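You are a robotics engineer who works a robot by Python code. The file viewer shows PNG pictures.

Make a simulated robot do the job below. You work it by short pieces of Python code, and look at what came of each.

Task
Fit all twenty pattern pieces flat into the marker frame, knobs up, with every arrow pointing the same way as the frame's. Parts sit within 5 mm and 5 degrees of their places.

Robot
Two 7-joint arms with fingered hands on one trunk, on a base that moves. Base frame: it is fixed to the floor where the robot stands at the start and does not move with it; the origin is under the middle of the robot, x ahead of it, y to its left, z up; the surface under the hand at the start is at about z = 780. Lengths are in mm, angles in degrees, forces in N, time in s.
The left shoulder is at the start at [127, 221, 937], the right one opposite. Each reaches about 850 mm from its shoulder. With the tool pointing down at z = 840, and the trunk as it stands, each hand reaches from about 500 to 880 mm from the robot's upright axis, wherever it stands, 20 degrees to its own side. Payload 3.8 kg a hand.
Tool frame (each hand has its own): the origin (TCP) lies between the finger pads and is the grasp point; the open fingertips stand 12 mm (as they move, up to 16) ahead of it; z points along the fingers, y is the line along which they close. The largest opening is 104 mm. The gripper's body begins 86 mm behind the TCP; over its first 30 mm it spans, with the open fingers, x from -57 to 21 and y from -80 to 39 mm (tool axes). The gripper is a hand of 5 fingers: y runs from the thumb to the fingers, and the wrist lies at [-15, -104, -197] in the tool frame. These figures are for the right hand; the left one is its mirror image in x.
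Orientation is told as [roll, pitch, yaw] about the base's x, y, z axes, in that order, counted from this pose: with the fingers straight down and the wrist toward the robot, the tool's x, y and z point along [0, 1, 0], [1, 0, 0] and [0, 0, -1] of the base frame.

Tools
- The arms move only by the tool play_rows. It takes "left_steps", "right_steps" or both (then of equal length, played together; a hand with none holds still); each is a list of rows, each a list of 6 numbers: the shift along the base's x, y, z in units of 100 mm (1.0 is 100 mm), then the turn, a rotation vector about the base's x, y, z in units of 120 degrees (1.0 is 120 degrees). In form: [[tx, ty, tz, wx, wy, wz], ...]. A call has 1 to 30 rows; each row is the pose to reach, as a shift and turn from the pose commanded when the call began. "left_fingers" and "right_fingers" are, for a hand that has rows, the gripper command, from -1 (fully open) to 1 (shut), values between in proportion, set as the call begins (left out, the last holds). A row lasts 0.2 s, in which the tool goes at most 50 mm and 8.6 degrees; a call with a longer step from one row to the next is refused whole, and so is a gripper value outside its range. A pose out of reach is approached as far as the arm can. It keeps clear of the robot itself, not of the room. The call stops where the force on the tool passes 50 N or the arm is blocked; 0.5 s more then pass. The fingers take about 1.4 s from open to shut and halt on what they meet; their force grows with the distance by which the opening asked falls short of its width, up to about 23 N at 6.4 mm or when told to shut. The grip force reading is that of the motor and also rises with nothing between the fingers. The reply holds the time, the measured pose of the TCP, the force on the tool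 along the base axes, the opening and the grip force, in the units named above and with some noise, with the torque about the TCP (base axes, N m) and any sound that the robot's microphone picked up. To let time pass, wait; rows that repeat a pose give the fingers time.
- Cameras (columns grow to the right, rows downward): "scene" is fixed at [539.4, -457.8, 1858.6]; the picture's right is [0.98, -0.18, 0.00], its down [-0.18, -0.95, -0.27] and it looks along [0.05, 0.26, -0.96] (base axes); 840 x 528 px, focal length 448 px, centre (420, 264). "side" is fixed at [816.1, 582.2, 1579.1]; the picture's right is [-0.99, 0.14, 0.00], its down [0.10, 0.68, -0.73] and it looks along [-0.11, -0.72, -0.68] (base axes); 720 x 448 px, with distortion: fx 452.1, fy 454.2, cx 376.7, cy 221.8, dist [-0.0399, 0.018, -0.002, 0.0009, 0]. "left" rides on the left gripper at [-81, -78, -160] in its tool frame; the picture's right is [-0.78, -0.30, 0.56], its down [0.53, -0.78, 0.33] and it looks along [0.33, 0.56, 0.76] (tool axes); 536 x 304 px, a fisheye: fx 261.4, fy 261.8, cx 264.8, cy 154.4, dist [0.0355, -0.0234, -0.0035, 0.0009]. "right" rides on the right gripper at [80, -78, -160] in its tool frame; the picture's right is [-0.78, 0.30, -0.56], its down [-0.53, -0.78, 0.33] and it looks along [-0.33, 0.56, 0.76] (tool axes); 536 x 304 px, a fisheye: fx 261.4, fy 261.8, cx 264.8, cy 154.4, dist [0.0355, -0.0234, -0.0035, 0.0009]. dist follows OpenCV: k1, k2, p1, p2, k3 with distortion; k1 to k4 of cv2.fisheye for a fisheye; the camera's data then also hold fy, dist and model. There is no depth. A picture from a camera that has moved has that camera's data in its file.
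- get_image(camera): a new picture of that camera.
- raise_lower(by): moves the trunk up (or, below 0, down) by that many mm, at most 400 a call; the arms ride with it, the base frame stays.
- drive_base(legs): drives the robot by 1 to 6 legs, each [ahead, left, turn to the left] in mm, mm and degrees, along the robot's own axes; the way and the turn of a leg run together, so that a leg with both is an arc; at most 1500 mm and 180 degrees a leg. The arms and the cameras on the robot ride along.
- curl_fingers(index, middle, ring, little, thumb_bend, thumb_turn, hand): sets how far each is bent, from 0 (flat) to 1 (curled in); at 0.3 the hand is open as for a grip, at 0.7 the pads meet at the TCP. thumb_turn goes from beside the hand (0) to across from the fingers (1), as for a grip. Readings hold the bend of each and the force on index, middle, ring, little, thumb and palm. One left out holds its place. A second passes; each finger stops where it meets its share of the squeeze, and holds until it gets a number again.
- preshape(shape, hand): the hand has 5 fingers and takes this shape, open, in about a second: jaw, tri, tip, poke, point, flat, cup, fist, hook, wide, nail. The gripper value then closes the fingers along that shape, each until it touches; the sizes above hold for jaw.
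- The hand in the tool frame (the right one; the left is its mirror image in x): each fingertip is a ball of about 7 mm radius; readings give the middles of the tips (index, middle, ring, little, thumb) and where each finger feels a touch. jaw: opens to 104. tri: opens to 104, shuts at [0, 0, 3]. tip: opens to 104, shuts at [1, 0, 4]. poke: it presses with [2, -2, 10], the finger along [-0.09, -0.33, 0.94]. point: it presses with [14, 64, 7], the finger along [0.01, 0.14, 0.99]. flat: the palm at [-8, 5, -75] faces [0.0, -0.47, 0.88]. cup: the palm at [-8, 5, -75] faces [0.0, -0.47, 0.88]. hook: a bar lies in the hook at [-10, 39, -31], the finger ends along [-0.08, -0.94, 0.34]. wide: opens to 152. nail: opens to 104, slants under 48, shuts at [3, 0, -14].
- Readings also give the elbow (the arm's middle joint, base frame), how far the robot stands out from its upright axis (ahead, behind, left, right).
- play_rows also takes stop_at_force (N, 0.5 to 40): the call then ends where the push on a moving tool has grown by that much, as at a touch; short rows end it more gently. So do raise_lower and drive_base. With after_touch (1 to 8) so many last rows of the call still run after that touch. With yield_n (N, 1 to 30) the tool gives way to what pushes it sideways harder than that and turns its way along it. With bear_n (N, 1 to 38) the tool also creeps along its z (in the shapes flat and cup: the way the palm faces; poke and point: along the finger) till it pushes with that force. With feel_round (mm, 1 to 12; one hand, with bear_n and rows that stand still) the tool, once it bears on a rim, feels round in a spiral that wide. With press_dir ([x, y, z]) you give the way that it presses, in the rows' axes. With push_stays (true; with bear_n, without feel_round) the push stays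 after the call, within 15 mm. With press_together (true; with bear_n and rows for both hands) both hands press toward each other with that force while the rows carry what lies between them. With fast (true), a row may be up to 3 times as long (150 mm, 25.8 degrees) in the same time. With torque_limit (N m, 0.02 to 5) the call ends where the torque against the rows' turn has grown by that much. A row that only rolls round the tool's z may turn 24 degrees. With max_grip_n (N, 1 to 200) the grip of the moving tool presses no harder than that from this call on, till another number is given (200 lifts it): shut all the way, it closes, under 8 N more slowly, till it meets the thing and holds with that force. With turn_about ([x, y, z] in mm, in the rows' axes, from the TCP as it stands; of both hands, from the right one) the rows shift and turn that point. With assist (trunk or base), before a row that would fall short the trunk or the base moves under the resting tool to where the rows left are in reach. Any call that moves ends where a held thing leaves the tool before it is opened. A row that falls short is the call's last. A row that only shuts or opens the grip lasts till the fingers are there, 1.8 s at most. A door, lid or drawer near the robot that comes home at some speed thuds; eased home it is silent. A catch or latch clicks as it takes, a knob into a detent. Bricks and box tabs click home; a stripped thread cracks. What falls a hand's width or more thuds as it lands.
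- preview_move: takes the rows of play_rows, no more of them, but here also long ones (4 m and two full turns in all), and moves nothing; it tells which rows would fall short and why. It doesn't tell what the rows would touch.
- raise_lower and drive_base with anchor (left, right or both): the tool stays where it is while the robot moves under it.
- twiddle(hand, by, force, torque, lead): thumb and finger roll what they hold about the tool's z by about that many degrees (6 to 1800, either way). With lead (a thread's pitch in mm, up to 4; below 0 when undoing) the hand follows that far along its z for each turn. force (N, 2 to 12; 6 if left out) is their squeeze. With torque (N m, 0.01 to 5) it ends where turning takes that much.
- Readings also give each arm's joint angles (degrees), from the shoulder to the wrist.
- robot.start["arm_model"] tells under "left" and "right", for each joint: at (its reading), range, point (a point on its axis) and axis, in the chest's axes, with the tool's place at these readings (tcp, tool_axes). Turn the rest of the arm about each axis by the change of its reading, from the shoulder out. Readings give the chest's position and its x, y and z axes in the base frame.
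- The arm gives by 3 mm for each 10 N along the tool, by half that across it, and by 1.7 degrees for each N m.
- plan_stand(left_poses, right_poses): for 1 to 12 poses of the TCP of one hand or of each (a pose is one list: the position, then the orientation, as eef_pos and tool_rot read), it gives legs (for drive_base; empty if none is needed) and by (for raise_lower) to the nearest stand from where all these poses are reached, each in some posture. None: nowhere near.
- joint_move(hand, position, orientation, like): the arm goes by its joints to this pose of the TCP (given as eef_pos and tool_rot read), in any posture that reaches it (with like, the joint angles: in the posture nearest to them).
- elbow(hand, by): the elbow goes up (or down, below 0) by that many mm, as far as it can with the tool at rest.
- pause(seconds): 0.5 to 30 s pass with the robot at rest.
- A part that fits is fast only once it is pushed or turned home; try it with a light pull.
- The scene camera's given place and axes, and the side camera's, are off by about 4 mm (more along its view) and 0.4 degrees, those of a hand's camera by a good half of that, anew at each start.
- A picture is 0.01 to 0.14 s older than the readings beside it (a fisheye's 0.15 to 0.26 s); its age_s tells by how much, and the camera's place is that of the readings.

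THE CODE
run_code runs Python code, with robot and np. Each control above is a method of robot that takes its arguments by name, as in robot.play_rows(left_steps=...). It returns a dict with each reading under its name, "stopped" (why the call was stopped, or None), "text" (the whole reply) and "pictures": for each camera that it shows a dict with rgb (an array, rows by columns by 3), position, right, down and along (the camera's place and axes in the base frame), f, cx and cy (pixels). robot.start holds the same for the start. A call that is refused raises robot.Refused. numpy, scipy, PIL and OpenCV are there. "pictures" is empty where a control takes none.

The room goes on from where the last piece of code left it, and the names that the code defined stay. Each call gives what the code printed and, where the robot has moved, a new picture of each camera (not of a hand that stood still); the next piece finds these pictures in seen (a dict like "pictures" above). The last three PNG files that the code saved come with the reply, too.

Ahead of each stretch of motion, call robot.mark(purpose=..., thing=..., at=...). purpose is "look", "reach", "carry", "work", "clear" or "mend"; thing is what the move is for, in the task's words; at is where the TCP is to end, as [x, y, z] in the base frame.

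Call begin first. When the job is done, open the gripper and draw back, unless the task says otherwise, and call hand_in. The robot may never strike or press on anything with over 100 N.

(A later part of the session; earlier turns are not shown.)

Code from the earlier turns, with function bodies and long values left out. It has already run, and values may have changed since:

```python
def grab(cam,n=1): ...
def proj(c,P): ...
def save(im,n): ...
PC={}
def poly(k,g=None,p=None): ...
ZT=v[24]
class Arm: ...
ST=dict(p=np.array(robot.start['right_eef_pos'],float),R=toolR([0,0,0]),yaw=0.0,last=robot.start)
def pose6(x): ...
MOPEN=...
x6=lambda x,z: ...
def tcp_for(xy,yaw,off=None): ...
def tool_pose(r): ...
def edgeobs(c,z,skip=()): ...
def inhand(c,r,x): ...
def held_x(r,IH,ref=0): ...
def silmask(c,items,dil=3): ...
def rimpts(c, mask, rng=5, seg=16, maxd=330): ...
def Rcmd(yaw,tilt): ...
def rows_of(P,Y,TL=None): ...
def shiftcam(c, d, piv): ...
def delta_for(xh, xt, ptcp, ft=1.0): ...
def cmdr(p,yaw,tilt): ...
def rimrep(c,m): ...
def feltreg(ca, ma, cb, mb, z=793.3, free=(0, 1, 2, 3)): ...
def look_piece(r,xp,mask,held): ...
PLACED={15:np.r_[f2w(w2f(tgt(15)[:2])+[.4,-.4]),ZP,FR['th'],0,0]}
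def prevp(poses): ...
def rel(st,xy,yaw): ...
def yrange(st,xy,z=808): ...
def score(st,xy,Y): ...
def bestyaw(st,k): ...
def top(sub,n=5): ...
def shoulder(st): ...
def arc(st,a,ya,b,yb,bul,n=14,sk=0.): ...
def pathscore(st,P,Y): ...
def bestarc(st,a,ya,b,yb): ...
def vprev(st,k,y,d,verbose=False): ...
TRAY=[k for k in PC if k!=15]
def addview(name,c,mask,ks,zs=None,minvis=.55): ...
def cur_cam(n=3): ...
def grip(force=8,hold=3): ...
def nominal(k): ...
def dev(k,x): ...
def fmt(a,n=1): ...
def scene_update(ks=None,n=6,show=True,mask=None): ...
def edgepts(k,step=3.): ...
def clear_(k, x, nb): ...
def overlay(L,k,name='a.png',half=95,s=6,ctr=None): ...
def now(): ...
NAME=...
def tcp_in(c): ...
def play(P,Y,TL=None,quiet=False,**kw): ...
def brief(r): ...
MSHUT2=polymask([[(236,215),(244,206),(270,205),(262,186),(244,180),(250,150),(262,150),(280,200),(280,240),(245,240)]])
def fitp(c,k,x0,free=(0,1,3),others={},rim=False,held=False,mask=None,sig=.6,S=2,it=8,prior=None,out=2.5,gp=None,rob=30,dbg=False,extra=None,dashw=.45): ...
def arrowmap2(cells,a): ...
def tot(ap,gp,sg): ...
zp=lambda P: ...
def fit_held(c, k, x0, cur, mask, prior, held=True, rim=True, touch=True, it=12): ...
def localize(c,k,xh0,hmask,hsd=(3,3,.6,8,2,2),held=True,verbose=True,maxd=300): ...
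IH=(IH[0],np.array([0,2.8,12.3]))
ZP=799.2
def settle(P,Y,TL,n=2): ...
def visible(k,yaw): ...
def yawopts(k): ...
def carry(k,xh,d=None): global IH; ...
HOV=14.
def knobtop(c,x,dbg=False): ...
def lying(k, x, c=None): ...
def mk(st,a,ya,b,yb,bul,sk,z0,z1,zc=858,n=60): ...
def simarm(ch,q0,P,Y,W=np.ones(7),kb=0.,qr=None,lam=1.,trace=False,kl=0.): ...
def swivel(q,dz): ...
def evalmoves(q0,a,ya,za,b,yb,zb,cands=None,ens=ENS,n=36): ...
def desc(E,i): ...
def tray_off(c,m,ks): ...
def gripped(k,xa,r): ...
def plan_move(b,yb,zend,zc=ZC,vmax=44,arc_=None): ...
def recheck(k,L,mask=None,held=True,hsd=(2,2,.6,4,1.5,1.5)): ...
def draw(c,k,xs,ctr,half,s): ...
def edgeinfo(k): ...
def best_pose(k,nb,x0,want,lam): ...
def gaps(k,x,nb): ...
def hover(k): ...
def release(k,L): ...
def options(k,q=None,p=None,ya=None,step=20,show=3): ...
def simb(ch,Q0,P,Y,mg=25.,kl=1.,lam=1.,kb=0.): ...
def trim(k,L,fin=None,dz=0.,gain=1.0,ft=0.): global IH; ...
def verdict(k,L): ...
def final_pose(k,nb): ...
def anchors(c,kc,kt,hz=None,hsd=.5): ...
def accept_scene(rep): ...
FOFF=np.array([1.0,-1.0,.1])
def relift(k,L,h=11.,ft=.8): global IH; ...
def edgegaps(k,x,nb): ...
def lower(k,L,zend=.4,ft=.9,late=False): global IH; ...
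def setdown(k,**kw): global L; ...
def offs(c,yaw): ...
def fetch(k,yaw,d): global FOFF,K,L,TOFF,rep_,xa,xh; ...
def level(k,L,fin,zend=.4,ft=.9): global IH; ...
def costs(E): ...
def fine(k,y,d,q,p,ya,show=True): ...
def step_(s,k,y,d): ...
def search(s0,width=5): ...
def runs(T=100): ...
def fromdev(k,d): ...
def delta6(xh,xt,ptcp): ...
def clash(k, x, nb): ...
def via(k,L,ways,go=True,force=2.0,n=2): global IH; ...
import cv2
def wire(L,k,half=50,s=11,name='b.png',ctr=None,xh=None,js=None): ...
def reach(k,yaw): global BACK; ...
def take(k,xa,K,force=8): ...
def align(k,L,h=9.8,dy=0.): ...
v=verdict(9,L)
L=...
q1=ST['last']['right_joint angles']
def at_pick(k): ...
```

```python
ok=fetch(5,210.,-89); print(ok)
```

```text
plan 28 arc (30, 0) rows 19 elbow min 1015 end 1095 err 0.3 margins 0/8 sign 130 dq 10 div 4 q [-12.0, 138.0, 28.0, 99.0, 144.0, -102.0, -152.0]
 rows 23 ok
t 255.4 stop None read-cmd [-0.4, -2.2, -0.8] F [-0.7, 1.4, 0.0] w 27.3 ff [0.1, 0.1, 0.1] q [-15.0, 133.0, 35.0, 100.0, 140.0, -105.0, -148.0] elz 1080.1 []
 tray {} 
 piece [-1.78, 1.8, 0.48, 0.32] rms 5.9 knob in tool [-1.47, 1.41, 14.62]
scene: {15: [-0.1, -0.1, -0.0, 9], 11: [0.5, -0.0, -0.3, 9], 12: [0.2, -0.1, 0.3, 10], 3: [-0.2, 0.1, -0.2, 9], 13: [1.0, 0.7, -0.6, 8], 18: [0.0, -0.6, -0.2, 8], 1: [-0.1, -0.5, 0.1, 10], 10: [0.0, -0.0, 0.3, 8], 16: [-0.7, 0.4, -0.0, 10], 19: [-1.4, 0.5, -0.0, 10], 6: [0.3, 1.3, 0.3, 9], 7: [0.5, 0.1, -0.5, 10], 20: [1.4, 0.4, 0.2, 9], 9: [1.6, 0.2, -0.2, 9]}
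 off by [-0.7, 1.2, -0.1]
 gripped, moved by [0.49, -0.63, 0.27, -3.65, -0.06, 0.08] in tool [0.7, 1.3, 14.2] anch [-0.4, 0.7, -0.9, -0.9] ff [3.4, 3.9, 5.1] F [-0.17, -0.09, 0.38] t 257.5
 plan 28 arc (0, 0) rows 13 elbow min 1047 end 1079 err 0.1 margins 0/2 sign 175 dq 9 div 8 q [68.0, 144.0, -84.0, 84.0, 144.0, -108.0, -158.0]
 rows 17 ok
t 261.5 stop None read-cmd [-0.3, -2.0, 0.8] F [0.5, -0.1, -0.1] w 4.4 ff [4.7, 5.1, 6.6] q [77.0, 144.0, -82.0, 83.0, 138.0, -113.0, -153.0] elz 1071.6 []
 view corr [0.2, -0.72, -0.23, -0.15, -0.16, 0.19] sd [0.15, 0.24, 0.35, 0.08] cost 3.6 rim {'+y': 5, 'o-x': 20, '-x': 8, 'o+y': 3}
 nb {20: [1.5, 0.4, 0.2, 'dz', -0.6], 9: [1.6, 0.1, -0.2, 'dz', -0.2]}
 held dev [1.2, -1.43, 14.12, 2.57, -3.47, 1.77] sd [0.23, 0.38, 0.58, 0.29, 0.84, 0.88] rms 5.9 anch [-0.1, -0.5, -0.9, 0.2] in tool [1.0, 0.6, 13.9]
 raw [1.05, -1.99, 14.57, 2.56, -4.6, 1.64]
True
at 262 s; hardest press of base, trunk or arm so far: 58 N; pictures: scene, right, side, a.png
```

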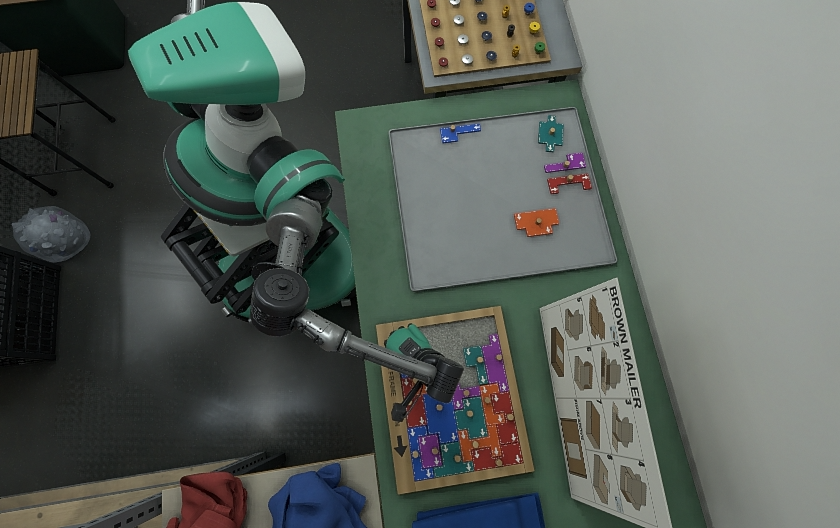

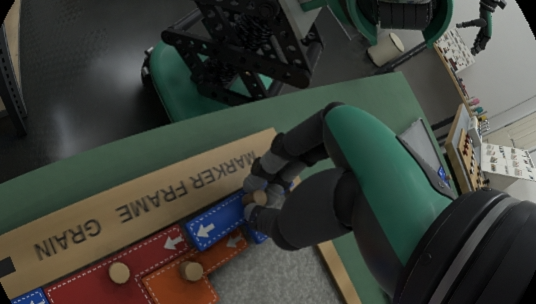

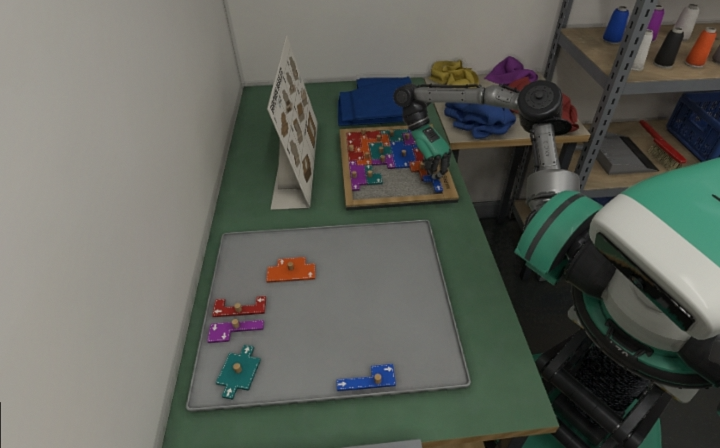

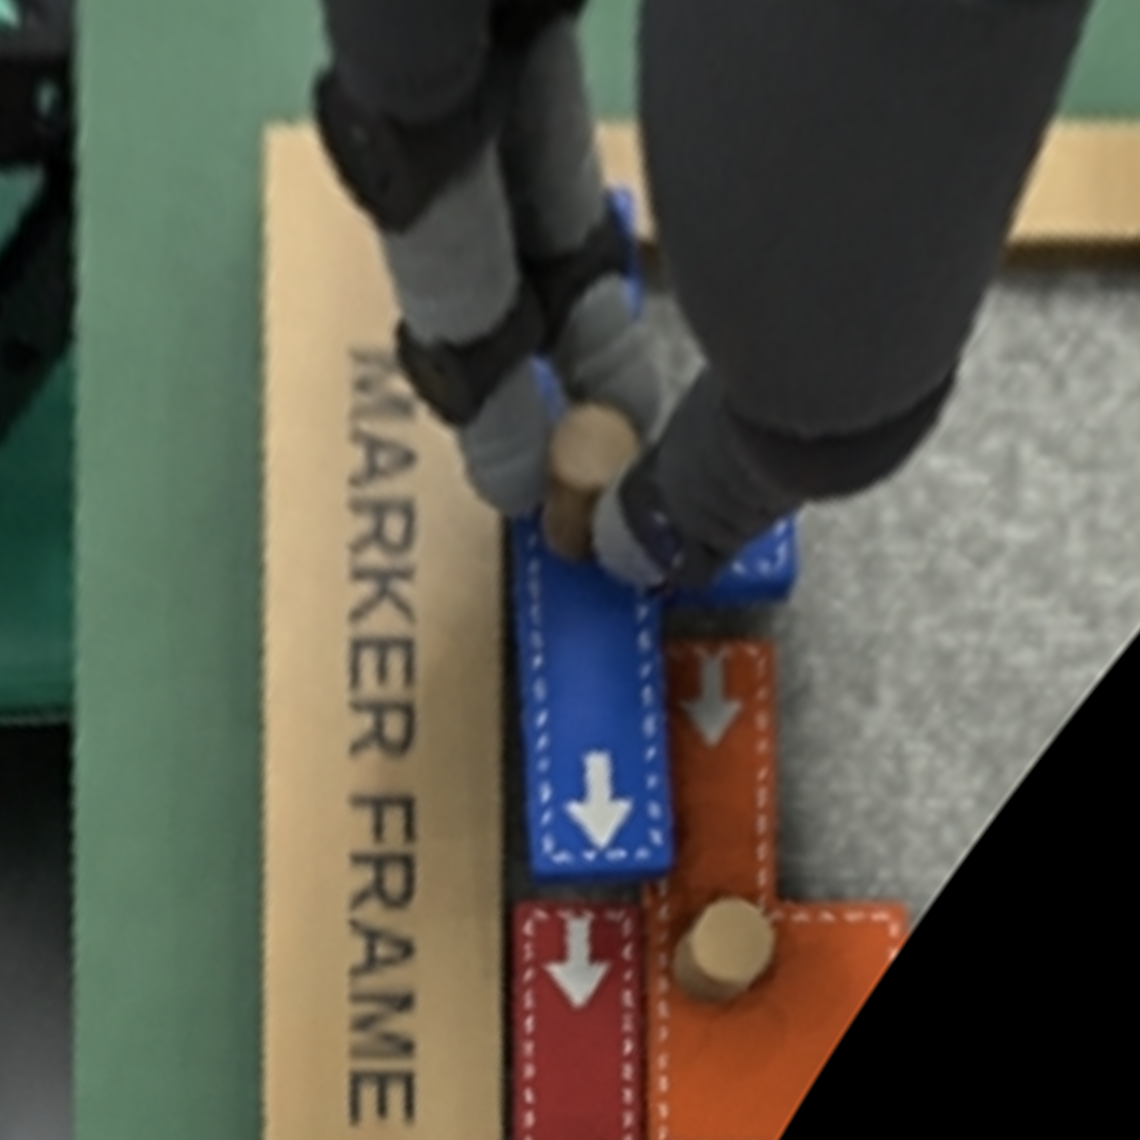

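```python
r=via(5,L,[(1.1,-1.3,13.3,1.5,-3.2,1.2),(.95,-1.,11.9,.3,-2.8,.5),(.9,-.9,11.,-.1,-2.6,.3)]); L=recheck(5,L,hsd=(2,2,.8,4,2,2)); print(fmt(dev(5,L['oh']['raw']),2)); wire(L,5,half=70,s=6)
```

```text
(1.1, -1.3, 13.3, 1.5, -3.2, 1.2) above by 3.1
   (0.95, -1.0, 11.9, 0.3, -2.8, 0.5) above by 2.2
   (0.9, -0.9, 11.0, -0.1, -2.6, 0.3) above by 1.5
every row is in reach
right fingertips at the last pose, as now bent (base frame): [[504.0, -374.0, 819.0], [519.0, -367.0, 820.0], [537.0, -368.0, 889.0], [548.0, -363.0, 895.0], [523.0, -386.0, 822.
t 262.7 stop None read-cmd [-1.7, -2.2, -0.2] F [0.3, -0.2, 0.0] w 4.4 ff [4.7, 5.2, 6.6] q [78.0, 145.0, -83.0, 83.0, 139.0, -112.0, -152.0] elz 1065.3 []
 view corr [-0.22, -1.12, 0.3, -0.07, -0.16, 0.16] sd [0.15, 0.24, 0.36, 0.08] cost 3.4 rim {'+y': 5, 'o-x': 20, '-x': 8, 'o+y': 2}
 nb {20: [1.4, 0.4, 0.1, 'dz', -0.7], 9: [1.5, 0.2, -0.4, 'dz', -0.1]}
 held dev [0.2, -2.11, 12.22, -0.05, -4.16, 0.63] sd [0.24, 0.42, 0.63, 0.29, 0.93, 0.99] rms 6.0 anch [-0.0, -0.4, -0.9, -0.0] in tool [1.7, 0.1, 13.2]
 gaps {'-y': -1.1, '+x': 1.9, '+y': 3.0, '-x': 1.0}
[0.06, -2.59, 12.74, -0.05, -4.92, 0.35]
at 263 s; hardest press of base, trunk or arm so far: 58 N; pictures: scene, side, b.png
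```

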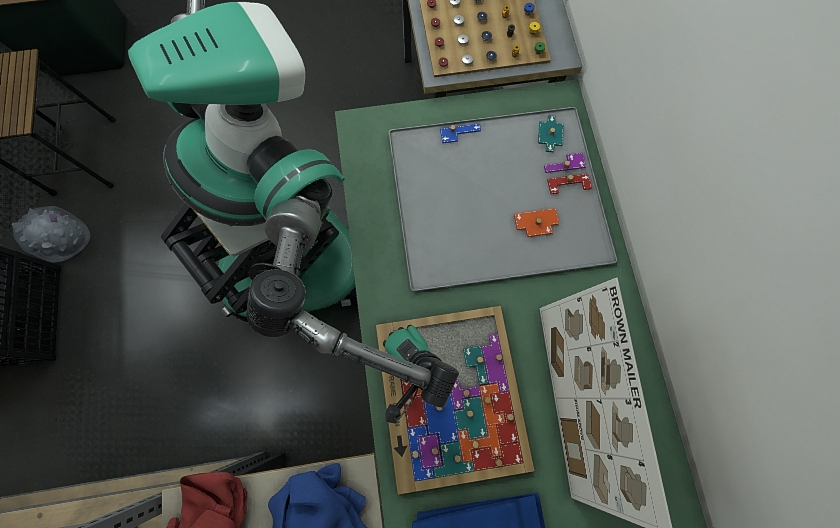

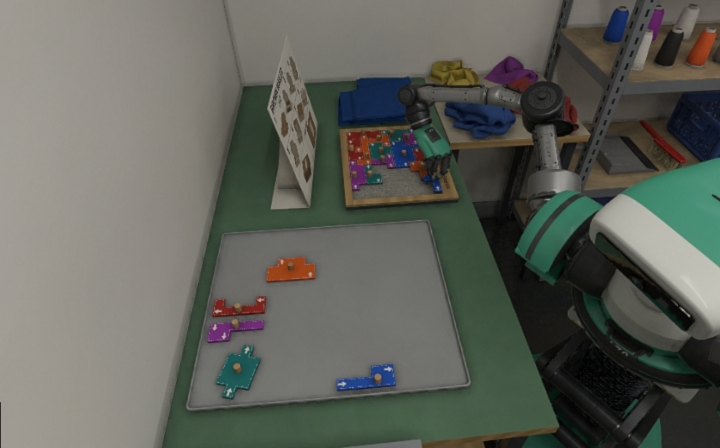

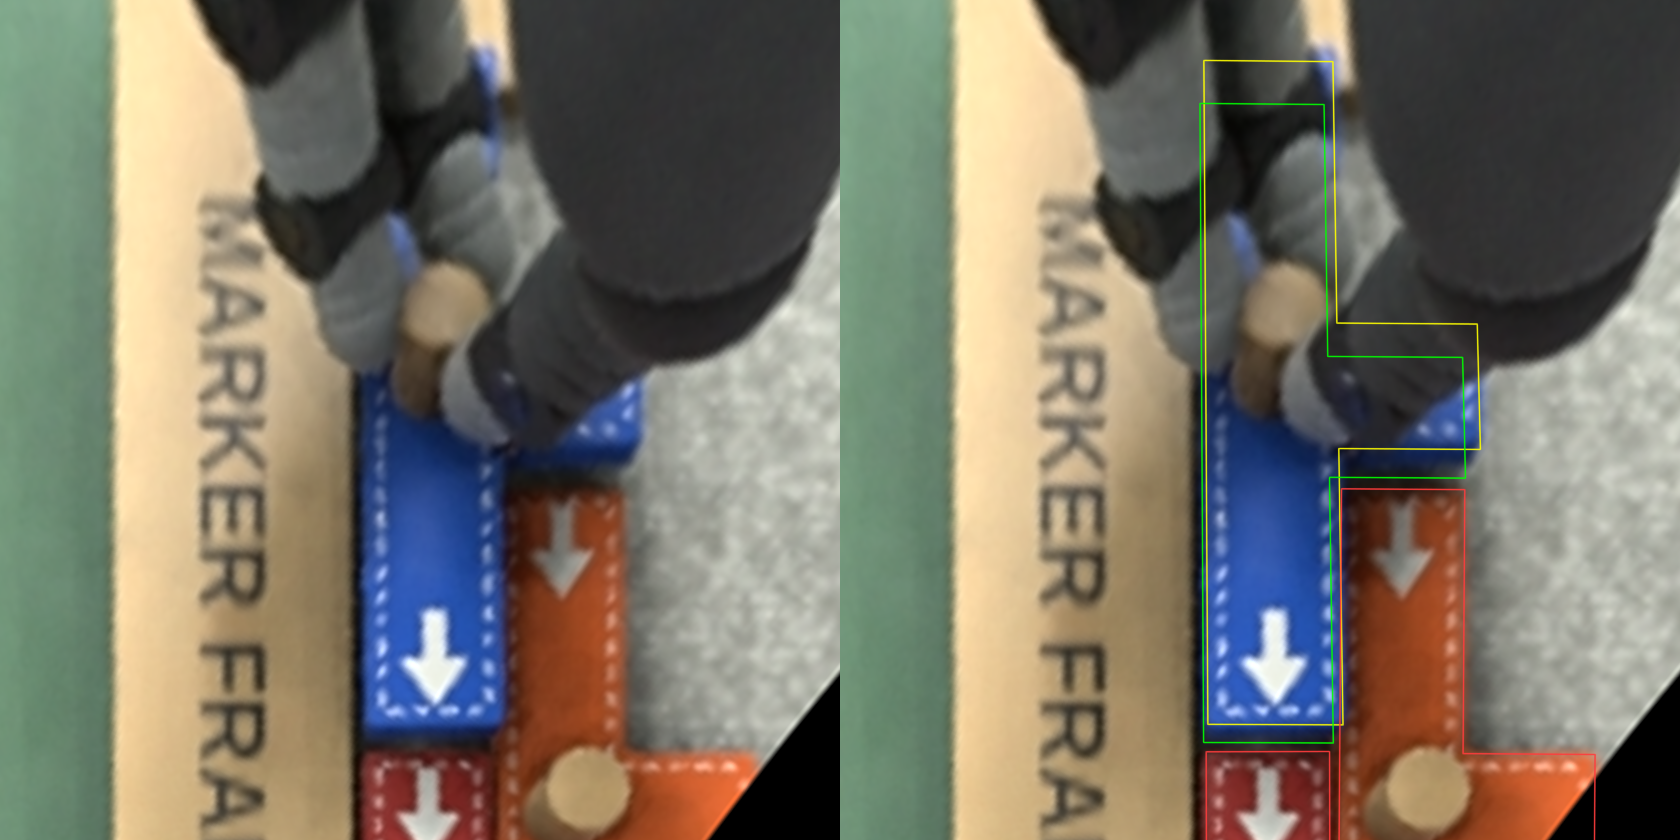

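```python
c=dict(L['c']); c['rgb']=grab('right',8)['rgb']; R,T=pose6(L['xh']); pl=poly(5); far=pl[np.argmax(pl[:,0]*.1+pl[:,1])]; print(far)
uv=proj(c,np.array([R@[*far,0]+T]))[0]; print(uv); u,v=int(uv[0]),int(uv[1])
crop=c['rgb'][v-14:v+20,u-22:u+14]; big=cv2.resize(np.clip(crop*1.8,0,255).astype(np.uint8),None,fx=24,fy=24,interpolation=cv2.INTER_CUBIC); b2=big.copy()
for dx,col in (([0,0,0,0,0,0],(255,255,0)),([0,.6,-.8,0,1.2,0],(255,0,0)),([0,1.2,-1.5,0,2.4,0],(0,255,0))):
    R,T=pose6(L['xh']+dx); Q=np.c_[pl,0*pl[:,0]]@R.T+T; Q=np.vstack([np.linspace(a,b,20) for a,b in zip(Q,np.roll(Q,-1,0))]); q=(proj(c,Q)-[u-22,v-14]+.5)*24
    cv2.polylines(b2,[q.astype(np.int32)],True,col,1,cv2.LINE_AA)
save(np.hstack([big,b2]),'b.png')
```

```text
[10.27771403 54.27771403]
[292.26709587 185.08953874]
at 263 s; hardest press of base, trunk or arm so far: 58 N; pictures: b.png
```

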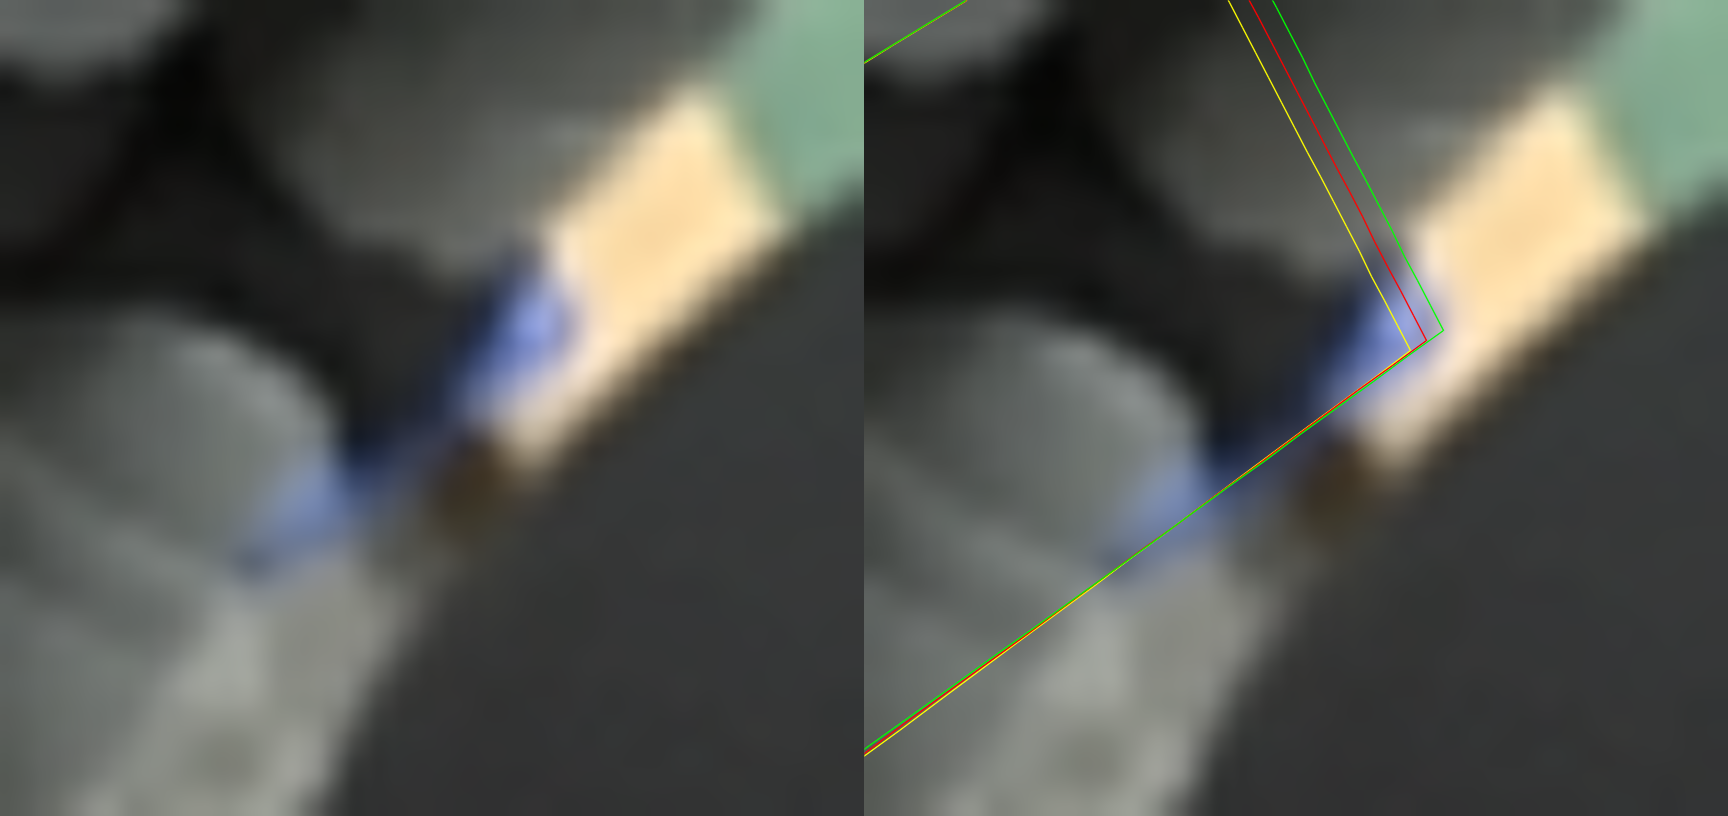

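```python
pf=np.array([u-22+564/24-.5,v-14+290/24-.5])
def with_anchor(L,k,pix,A,B,sd=.4,inz=None):
    # weigh the fitted pose against one pixel on the edge A-B
    oh=L['oh']; x0=L['xh']; c=L['c']; Rt,pt=tcp_in(c)
    def e(x):
        R,T=pose6(x); a,b=proj(c,np.array([R@[*A,0]+T,R@[*B,0]+T])); d=(b-a)/np.linalg.norm(b-a); r=[(d[0]*(pix-a)[1]-d[1]*(pix-a)[0])/sd]
        if inz: r.append(((Rt.T@(T-pt))[2]-inz)/.7)
        return np.array(r)
    H=oh['H']/12+np.diag(1/np.array([2,2,1.5,4,3,3.])**2); J=np.stack([(e(x0+np.eye(6)[j]*.01)-e(x0))/.01 for j in range(6)],1); print('res',e(x0))
    x=x0+np.linalg.solve(H+J.T@J,-J.T@e(x0)); print(fmt(dev(k,x),2),e(x)); return x
xn=with_anchor(L,5,pf,far,far*[-1,1],inz=14.3)
```

```text
res [ 4.51691922 -1.60207918]
[0.36, -1.3, 11.74, 0.06, -2.41, 1.17] [ 0.71451418 -0.89971765]
at 263 s; hardest press of base, trunk or arm so far: 58 N; pictures: none, as the robot has not moved
```

```python
L['xh']=xn.copy(); L['xh'][2]-=.25; L['xh'][1]+=.1
r=via(5,L,[(.7,-1.1,10.2,0,-2.3,.9),(.9,-.9,8.7,0,-2.3,.6),(.9,-.5,7.3,0,-2.3,.4),(.9,.3,6.2,0,-2.3,.3),(.9,.5,4.8,0,-2.,.2),(.8,.4,3.3,0,-1.4,.2),(.6,.2,2.,0,-.8,.1)]); L=recheck(5,L,hsd=(2,2,.6,4,1.2,1.5)); print(fmt(dev(5,L['oh']['raw']),2)); wire(L,5,half=70,s=6)
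```

```text
(0.7, -1.1, 10.2, 0, -2.3, 0.9) above by 0.9
   (0.9, -0.9, 8.7, 0, -2.3, 0.6) ('deep 0.6', {'rim': 1.7})
   (0.9, -0.5, 7.3, 0, -2.3, 0.4) ('deep 1.9', {'rim': 1.7})
   (0.9, 0.3, 6.2, 0, -2.3, 0.3) ('deep 3.0', {'rim': 0.9, 9: 1.2})
   (0.9, 0.5, 4.8, 0, -2.0, 0.2) ('deep 4.1', {'rim': 0.7, 20: 1.3, 9: 1.5})
   (0.8, 0.4, 3.3, 0, -1.4, 0.2) ('deep 5.1', {'rim': 0.7, 20: 1.2, 9: 1.4})
   (0.6, 0.2, 2.0, 0, -0.8, 0.1) ('deep 5.8', {'rim': 0.8, 20: 1.1, 9: 1.3})
every row is in reach
right fingertips at the last pose, as now bent (base frame): [[504.0, -373.0, 810.0], [519.0, -366.0, 811.0], [536.0, -369.0, 881.0], [547.0, -364.0, 886.0], [523.0, -385.0, 812.
t 264.7 stop None read-cmd [-0.9, -3.3, 0.1] F [-0.4, 0.9, -1.0] w 4.2 ff [4.4, 4.3, 5.2] q [79.0, 144.0, -85.0, 83.0, 140.0, -111.0, -153.0] elz 1063.9 []
 view corr [-0.17, -1.21, 0.2, -0.26, -0.14, 0.08] sd [0.15, 0.24, 0.32, 0.09] cost 3.4 rim {'+y': 5, 'o-x': 19, '-x': 7, 'o+y': 1}
 nb {20: [1.5, 0.5, 0.1, 'dz', -0.4], 9: [1.5, 0.1, -0.2, 'dz', -0.2]}
 held dev [0.45, -0.03, 2.29, -1.0, 0.28, -0.45] sd [0.24, 0.34, 0.52, 0.3, 0.81, 0.89] rms 5.8 anch [-0.7, 0.6, -1.2, -0.6] in tool [1.3, 0.8, 13.5]
 gaps {'-y': 0.8, '+x': 2.9, '+y': 0.8, '-x': 0.4}
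[0.49, 0.14, 1.97, -0.9, 0.41, -1.08]
at 265 s; hardest press of base, trunk or arm so far: 58 N; pictures: scene, right, side, b.png
```

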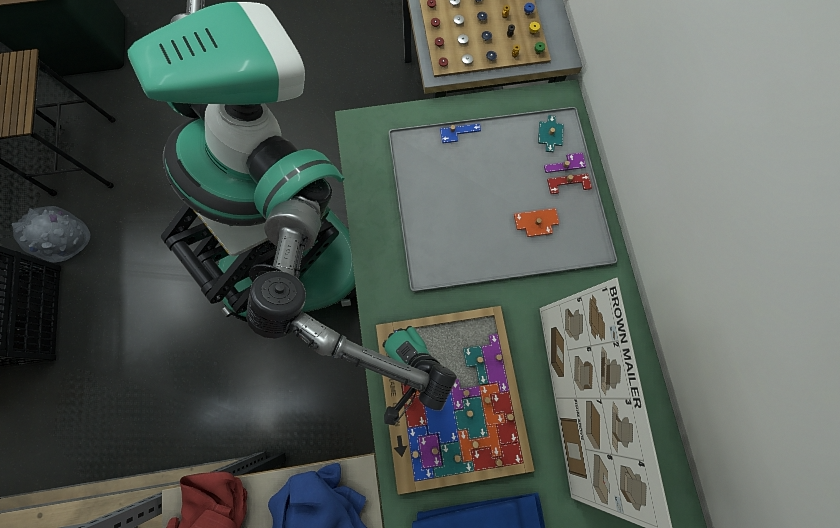

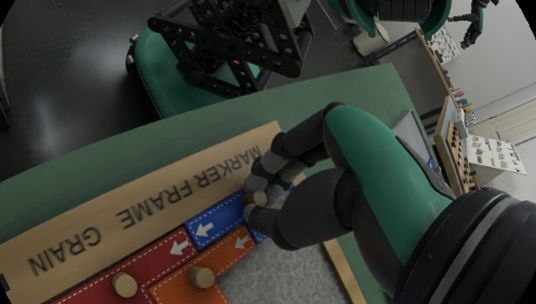

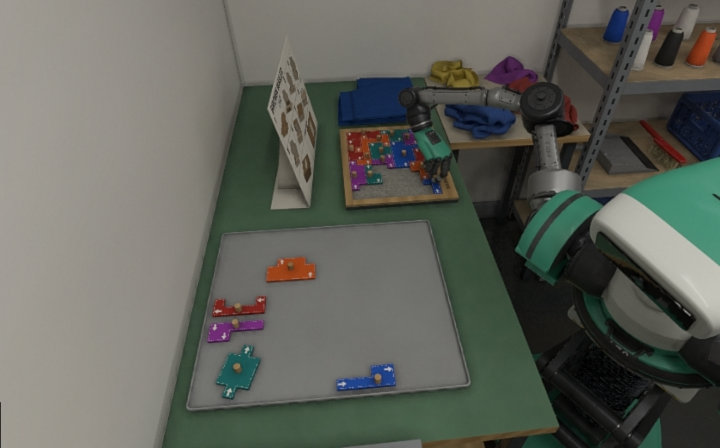

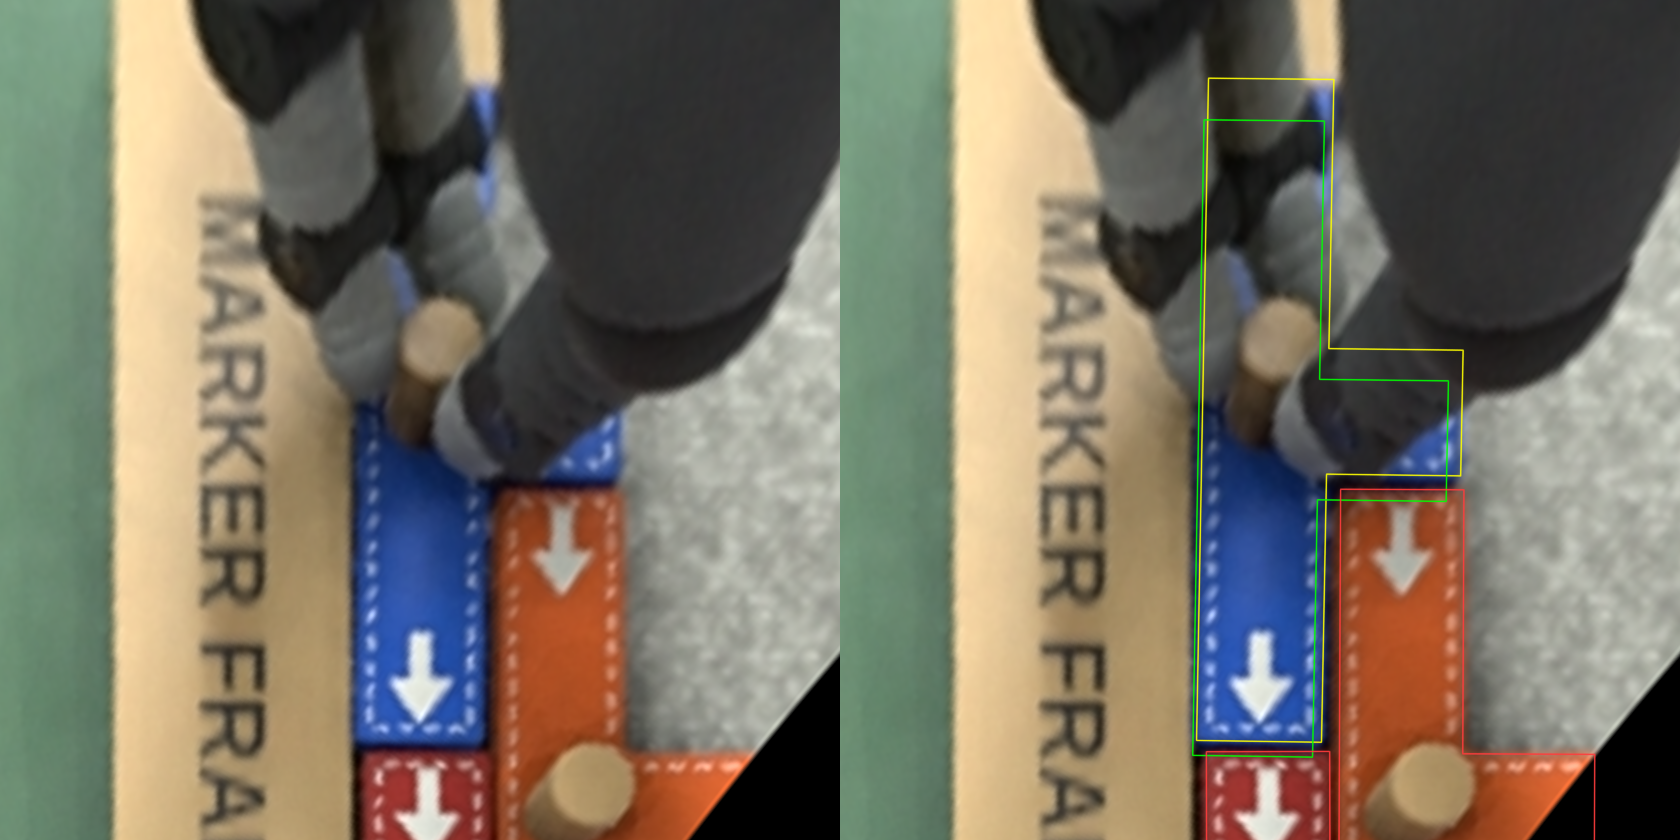

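```python
r=via(5,L,[(.2,-.05,1.5,-.4,.2,-.3),(-.1,-.1,.7,.2,.2,-.2),(-.15,-.1,.4,.35,.2,-.2)],n=1); L=recheck(5,L,hsd=(2,2,.6,4,1.2,1.5)); v=verdict(5,L); print(v)
if v!='high' and np.abs(dev(5,L['xh'])[[0,1,3]]).max()<1.0: L=release(5,L); print('released')
q1=ST['last']['right_joint angles']
for k,ys,d in ((2,(100,110,120),-269),(17,(-20,0,20,40,60),1)):
    for y in ys: fine(k,y,d,q1,ST['p'],ST['yaw']); print('    vis',visible(k,y+d))
```

```text
(0.2, -0.05, 1.5, -0.4, 0.2, -0.3) ('deep 5.8', {'rim': 0.7, 20: 0.9, 9: 1.1})
   (-0.1, -0.1, 0.7, 0.2, 0.2, -0.2) ('deep 6.5', {'rim': 0.6, 20: 0.9, 9: 1.2})
   (-0.15, -0.1, 0.4, 0.35, 0.2, -0.2) ('deep 6.8', {'rim': 0.4, 20: 0.9, 9: 1.3})
every row is in reach
right fingertips at the last pose, as now bent (base frame): [[503.0, -374.0, 808.0], [519.0, -366.0, 808.0], [536.0, -368.0, 879.0], [547.0, -364.0, 884.0], [522.0, -386.0, 809.
t 265.7 stop None read-cmd [-1.1, -1.4, -0.1] F [0.7, 0.1, 0.7] w 4.2 ff [4.3, 4.4, 5.2] q [79.0, 144.0, -85.0, 83.0, 140.0, -111.0, -154.0] elz 1063.7 []
 view corr [-0.04, -0.8, -0.03, -0.32, -0.11, 0.05] sd [0.15, 0.24, 0.3, 0.09] cost 3.4 rim {'+y': 4, 'o-x': 19, '-x': 7, 'o+y': 2}
 nb {20: [1.5, 0.5, 0.2, 'dz', -0.4], 9: [1.5, 0.2, -0.2, 'dz', -0.2]}
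 held dev [0.12, 0.69, 0.35, -0.09, 1.58, -0.52] sd [0.24, 0.33, 0.52, 0.32, 0.81, 0.94] rms 6.1 anch [-0.3, 0.8, -1.2, -0.3] in tool [0.9, 1.0, 13.4]
 gaps {'-y': 1.6, '+x': 3.0, '+y': 0.2, '-x': 0.9}
 from final [0.24, 0.35, 0.35, -0.09, 1.58, -0.52]
ok
t 267.4 stop None read-cmd [-1.2, -1.5, -0.2] F [0.2, 1.1, -0.3] w 25.6 ff [0.0, 0.0, 0.1] q [79.0, 144.0, -85.0, 83.0, 140.0, -111.0, -154.0] elz 1063.7 []
 view corr [-0.91, -0.77, 0.21, -0.35, -0.11, 0.06] sd [0.11, 0.23, 0.38, 0.09] cost 2.6 rim {'+y': 4, 'o-x': 18, '-x': 6, 'o+y': 1}
 nb {20: [1.5, 0.4, 0.1, 'dz', -0.6], 9: [1.5, 0.1, -0.1, 'dz', -0.2], 5: [-0.9, -0.3, 0.5, 'dz', 0.1]}
released
2 100 -269 cost 22 + 44 
    arc (90, -0.9) rows 17 elbow min 1023 end 1069 err 0.0 margins 1/11 sign 94 dq 10 div 5 q [-3.0, 125.0, 20.0, 102.0, 153.0, -52.0, -64.0] 
    arc (120, -0.3) rows 35 elbow min 1050 end 1084 err 0.1 margins 2/11 sign 35 dq 19 div 0 q [41.0, 126.0, -63.0, 64.0, 118.0, -104.0, 141.0]
    vis (0.57, 51)
2 110 -269 cost 22 + 43 
    arc (90, -0.9) rows 17 elbow min 1025 end 1058 err 0.0 margins 1/10 sign 92 dq 10 div 5 q [-9.0, 125.0, 27.0, 97.0, 154.0, -60.0, -72.0] 
    arc (90, 0.3) rows 35 elbow min 1024 end 1093 err 0.4 margins 2/14 sign 39 dq 21 div 1 q [44.0, 129.0, -63.0, 70.0, 113.0, -100.0, 136.0]
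    vis (0.7, 47)
2 120 -269 cost 23 + 49 
    arc (90, -0.9) rows 17 elbow min 1028 end 1051 err 0.1 margins 1/10 sign 91 dq 10 div 5 q [-16.0, 126.0, 33.0, 93.0, 154.0, -67.0, -80.0] 
    arc (120, 0.9) rows 36 elbow min 990 end 1104 err 1.7 margins 3/14 sign 6 dq 25 div 5 q [42.0, 133.0, -65.0, 77.0, 113.0, -92.0, 129.0]
    vis (0.73, 48)
17 -20 1 cost 27 + 29 
    arc (-30, 0.3) rows 20 elbow min 1035 end 1089 err 0.0 margins 0/10 sign 105 dq 11 div 15 q [17.0, 137.0, -24.0, 97.0, 103.0, -37.0, 62.0] 
    arc (0, -0.9) rows 9 elbow min 982 end 982 err 0.0 margins 0/0 sign 38 dq 5 div 1 q [105.0, 147.0, -75.0, 110.0, 91.0, -60.0, 16.0]
    vis (0.7, 1)
17 0 1 cost 24 + 26 
    arc (-30, 0.6) rows 18 elbow min 1034 end 1059 err 0.0 margins 0/17 sign 105 dq 12 div 18 q [25.0, 130.0, -27.0, 95.0, 113.0, -32.0, 29.0] 
    arc (0, 0.9) rows 9 elbow min 1000 end 1000 err 0.0 margins 0/1 sign 38 dq 4 div 2 q [99.0, 146.0, -76.0, 102.0, 113.0, -56.0, -16.0]
    vis (0.69, 3)
17 20 1 cost 19 + 21 
    arc (60, 0) rows 15 elbow min 1041 end 1085 err 0.0 margins 1/17 sign 29 dq 8 div 17 q [23.0, 130.0, -30.0, 89.0, 147.0, -31.0, -20.0] 
    arc (-30, 0.9) rows 10 elbow min 1014 end 1014 err 0.0 margins 2/4 sign 67 dq 4 div 5 q [90.0, 143.0, -78.0, 92.0, 136.0, -60.0, -48.0]
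    vis (0.66, 9)
17 40 1 cost 18 + 12 
    arc (0, 0) rows 13 elbow min 1019 end 1019 err 0.0 margins 1/20 sign 63 dq 8 div 16 q [27.0, 116.0, -22.0, 79.0, 144.0, -47.0, -41.0] 
    arc (-30, -0.9) rows 10 elbow min 1028 end 1028 err 0.0 margins 8/9 sign 67 dq 6 div 6 q [82.0, 138.0, -78.0, 82.0, 150.0, -70.0, -74.0]
    vis (0.56, 10)
17 60 1 cost 18 + 11 
    arc (0, -0.6) rows 13 elbow min 1003 end 1003 err 0.0 margins 1/14 sign 27 dq 9 div 13 q [13.0, 111.0, -7.0, 66.0, 150.0, -63.0, -65.0] 
    arc (-30, -0.9) rows 10 elbow min 1028 end 1028 err 0.0 margins 9/11 sign 39 dq 9 div 5 q [78.0, 130.0, -76.0, 71.0, 153.0, -85.0, -92.0]
    vis (0.56, 8)
at 267 s; hardest press of base, trunk or arm so far: 58 N; pictures: scene, right, side
```

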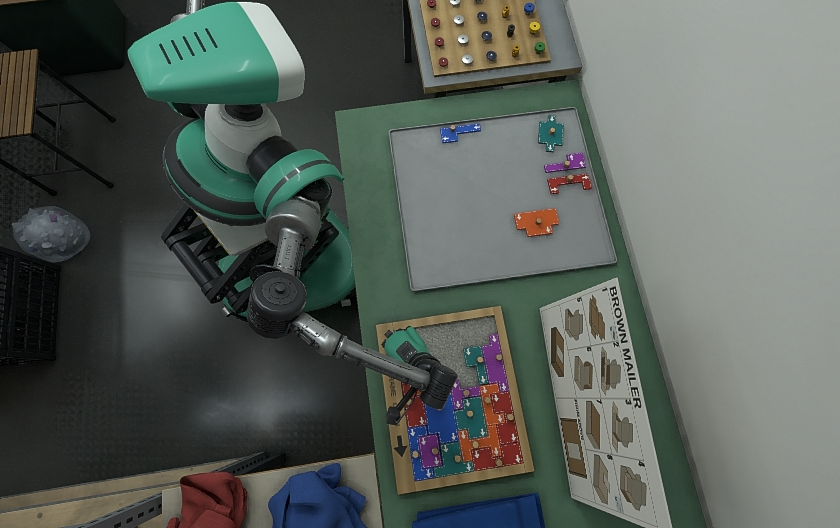

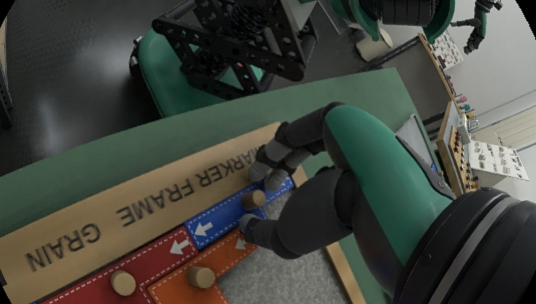

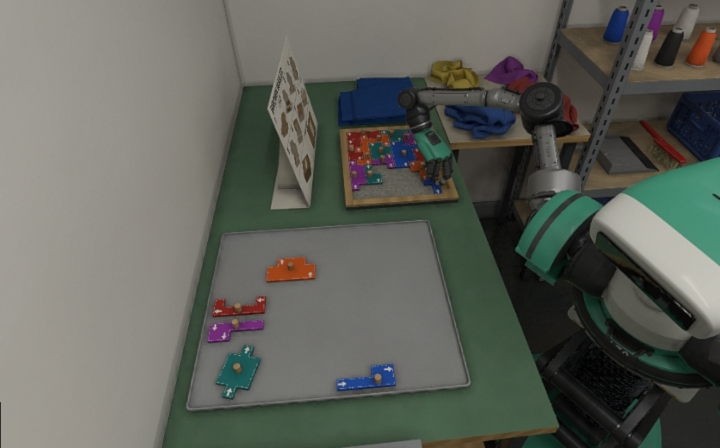

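```python
TOVR={}
def carry(k,xh,d=None):
    global IH
    IH=inhand(None,now(),xh); t=fromdev(k,TOVR[k]) if k in TOVR else best_pose(k,PLACED,nominal(k),1.8,.12); dd=(t[3]-xh[3]+180)%360-180
    if d is not None: dd+=360*np.round((d-dd)/360)
    yb=ST['yaw']+dd; b=tcp_for(t,yb,IH[1][:2])-FOFF[:2]; P,Y,TL,ok=plan_move(b,yb,ZP+HOV+IH[1][2]-FOFF[2])
    if not ok: return None
    f=tcp_for(nominal(k),yb,IH[1][:2])
    robot.mark(purpose='carry',thing=NAME[k]+' pattern piece to its place in the marker frame',at=[float(f[0]),float(f[1]),float(ZP+IH[1][2])])
    return play(*settle(P,Y,TL,2))
TOVR[17]=(-71,-4,0,0,0,0); print(clash(17,fromdev(17,TOVR[17]),PLACED),HOV)
x=PC[17]['x']; t=fromdev(17,TOVR[17])
for y in (40,45,50):
    A=evalmoves(q1,ST['p'],ST['yaw'],ST['p'][2],x,y,806); i=costs(A).argmin(); B=evalmoves(A['q'][i],x,y,806,t,y+1,826); j=costs(B).argmin(); print(y,desc(A,i),'\n  ',desc(B,j))
```

```text
('deep 7.0', {}) 14.0
40 arc (0, 0) rows 13 elbow min 1021 end 1021 err 0.1 margins 1/16 sign 63 dq 6 div 19 q [27.0, 116.0, -23.0, 79.0, 145.0, -47.0, -42.0] 
   arc (0, -0.9) rows 11 elbow min 984 end 984 err 0.2 margins 0/0 sign 62 dq 4 div 2 q [104.0, 147.0, -78.0, 91.0, 132.0, -80.0, -66.0]
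45 arc (60, 0) rows 13 elbow min 1021 end 1021 err 0.1 margins 1/14 sign 26 dq 4 div 17 q [24.0, 116.0, -20.0, 76.0, 148.0, -50.0, -49.0] 
   arc (30, 0.9) rows 11 elbow min 1015 end 1015 err 0.0 margins 0/0 sign 33 dq 7 div 2 q [95.0, 146.0, -80.0, 89.0, 141.0, -79.0, -76.0]
50 arc (30, -0.3) rows 13 elbow min 1010 end 1010 err 0.1 margins 1/13 sign 28 dq 5 div 18 q [22.0, 114.0, -16.0, 73.0, 148.0, -55.0, -54.0] 
   arc (30, 0.9) rows 11 elbow min 1017 end 1017 err 0.0 margins 0/1 sign 33 dq 4 div 9 q [88.0, 145.0, -81.0, 86.0, 149.0, -79.0, -84.0]
at 267 s; hardest press of base, trunk or arm so far: 58 N; pictures: none, as the robot has not moved
```

```python
ok=fetch(17,55.,1); print(ok); overlay(L,17,ctr=fromdev(17,(-35,0,0,0,0,0))[:2],half=110,s=5)
```

```text
plan 19 arc (30, -0.3) rows 13 elbow min 1008 end 1008 err 0.1 margins 1/12 sign 22 dq 5 div 17 q [18.0, 113.0, -12.0, 70.0, 150.0, -59.0, -59.0]
 rows 17 ok
t 271.3 stop None read-cmd [-1.3, -1.8, 0.6] F [0.4, 0.1, -0.2] w 25.6 ff [0.0, 0.1, 0.0] q [24.0, 103.0, -4.0, 70.0, 132.0, -65.0, -51.0] elz 996.6 []
 tray {} 
 piece [0.79, 1.49, 0.82, 0.32] rms 5.8 knob in tool [-0.08, 0.22, 14.28]
scene: {15: [-0.1, -0.1, -0.0, 9], 11: [0.5, -0.0, -0.3, 9], 12: [0.2, -0.1, 0.3, 10], 3: [-0.2, 0.1, -0.2, 9], 13: [1.0, 0.7, -0.6, 8], 18: [0.0, -0.6, -0.3, 8], 1: [-0.1, -0.5, 0.1, 9], 10: [0.0, -0.1, 0.3, 8], 16: [-0.7, 0.4, -0.0, 10], 19: [-1.4, 0.5, -0.0, 10], 6: [0.3, 1.3, 0.2, 8], 7: [0.5, 0.1, -0.5, 9], 20: [1.4, 0.4, 0.1, 9], 9: [1.5, 0.2, -0.3, 8], 5: [-0.6, -0.4, -0.0, 8]}
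 off by [-0.7, -1.0, 0.2]
 gripped, moved by [0.83, 2.51, 0.64, -1.22, 0.12, 0.06] in tool [0.7, 2.8, 13.6] anch [0.5, 0.1, 0.2, -0.0] ff [2.9, 2.9, 5.4] F [0.0, -0.12, 0.04] t 273.0
 plan 22 arc (0, 0.9) rows 11 elbow min 1000 end 1007 err 0.5 margins 3/4 sign 46 dq 8 div 7 q [93.0, 143.0, -80.0, 84.0, 144.0, -85.0, -86.0]
 rows 14 ok
t 276.4 stop None read-cmd [-1.4, -2.1, -0.6] F [-0.7, 0.3, -0.2] w 4.5 ff [3.0, 3.8, 5.1] q [106.0, 141.0, -76.0, 83.0, 133.0, -92.0, -78.0] elz 971.1 []
 view corr [0.0, -0.55, -0.17, -0.08, -0.03, 0.0] sd [0.14, 0.16, 0.22, 0.08] cost 3.4 rim {'+y': 3, 'o-x': 9, 'o+y': 15}
 nb {10: [0.1, 0.0, 0.2, 'dz', -0.2], 6: [0.4, 1.4, 0.5, 'dz', 0.9], 5: [-0.6, -0.5, 0.1, 'dz', 0.0]}
 held dev [-71.22, -5.31, 14.37, 0.4, 0.04, 0.33] sd [0.19, 0.14, 0.46, 0.22, 0.53, 0.71] rms 5.9 anch [0.7, -0.5, 0.8, 0.4] in tool [0.5, 2.0, 13.1]
 raw [-71.32, -5.38, 14.72, 0.33, -0.1, 0.09]
True
at 276 s; hardest press of base, trunk or arm so far: 58 N; pictures: scene, right, side, a.png
```

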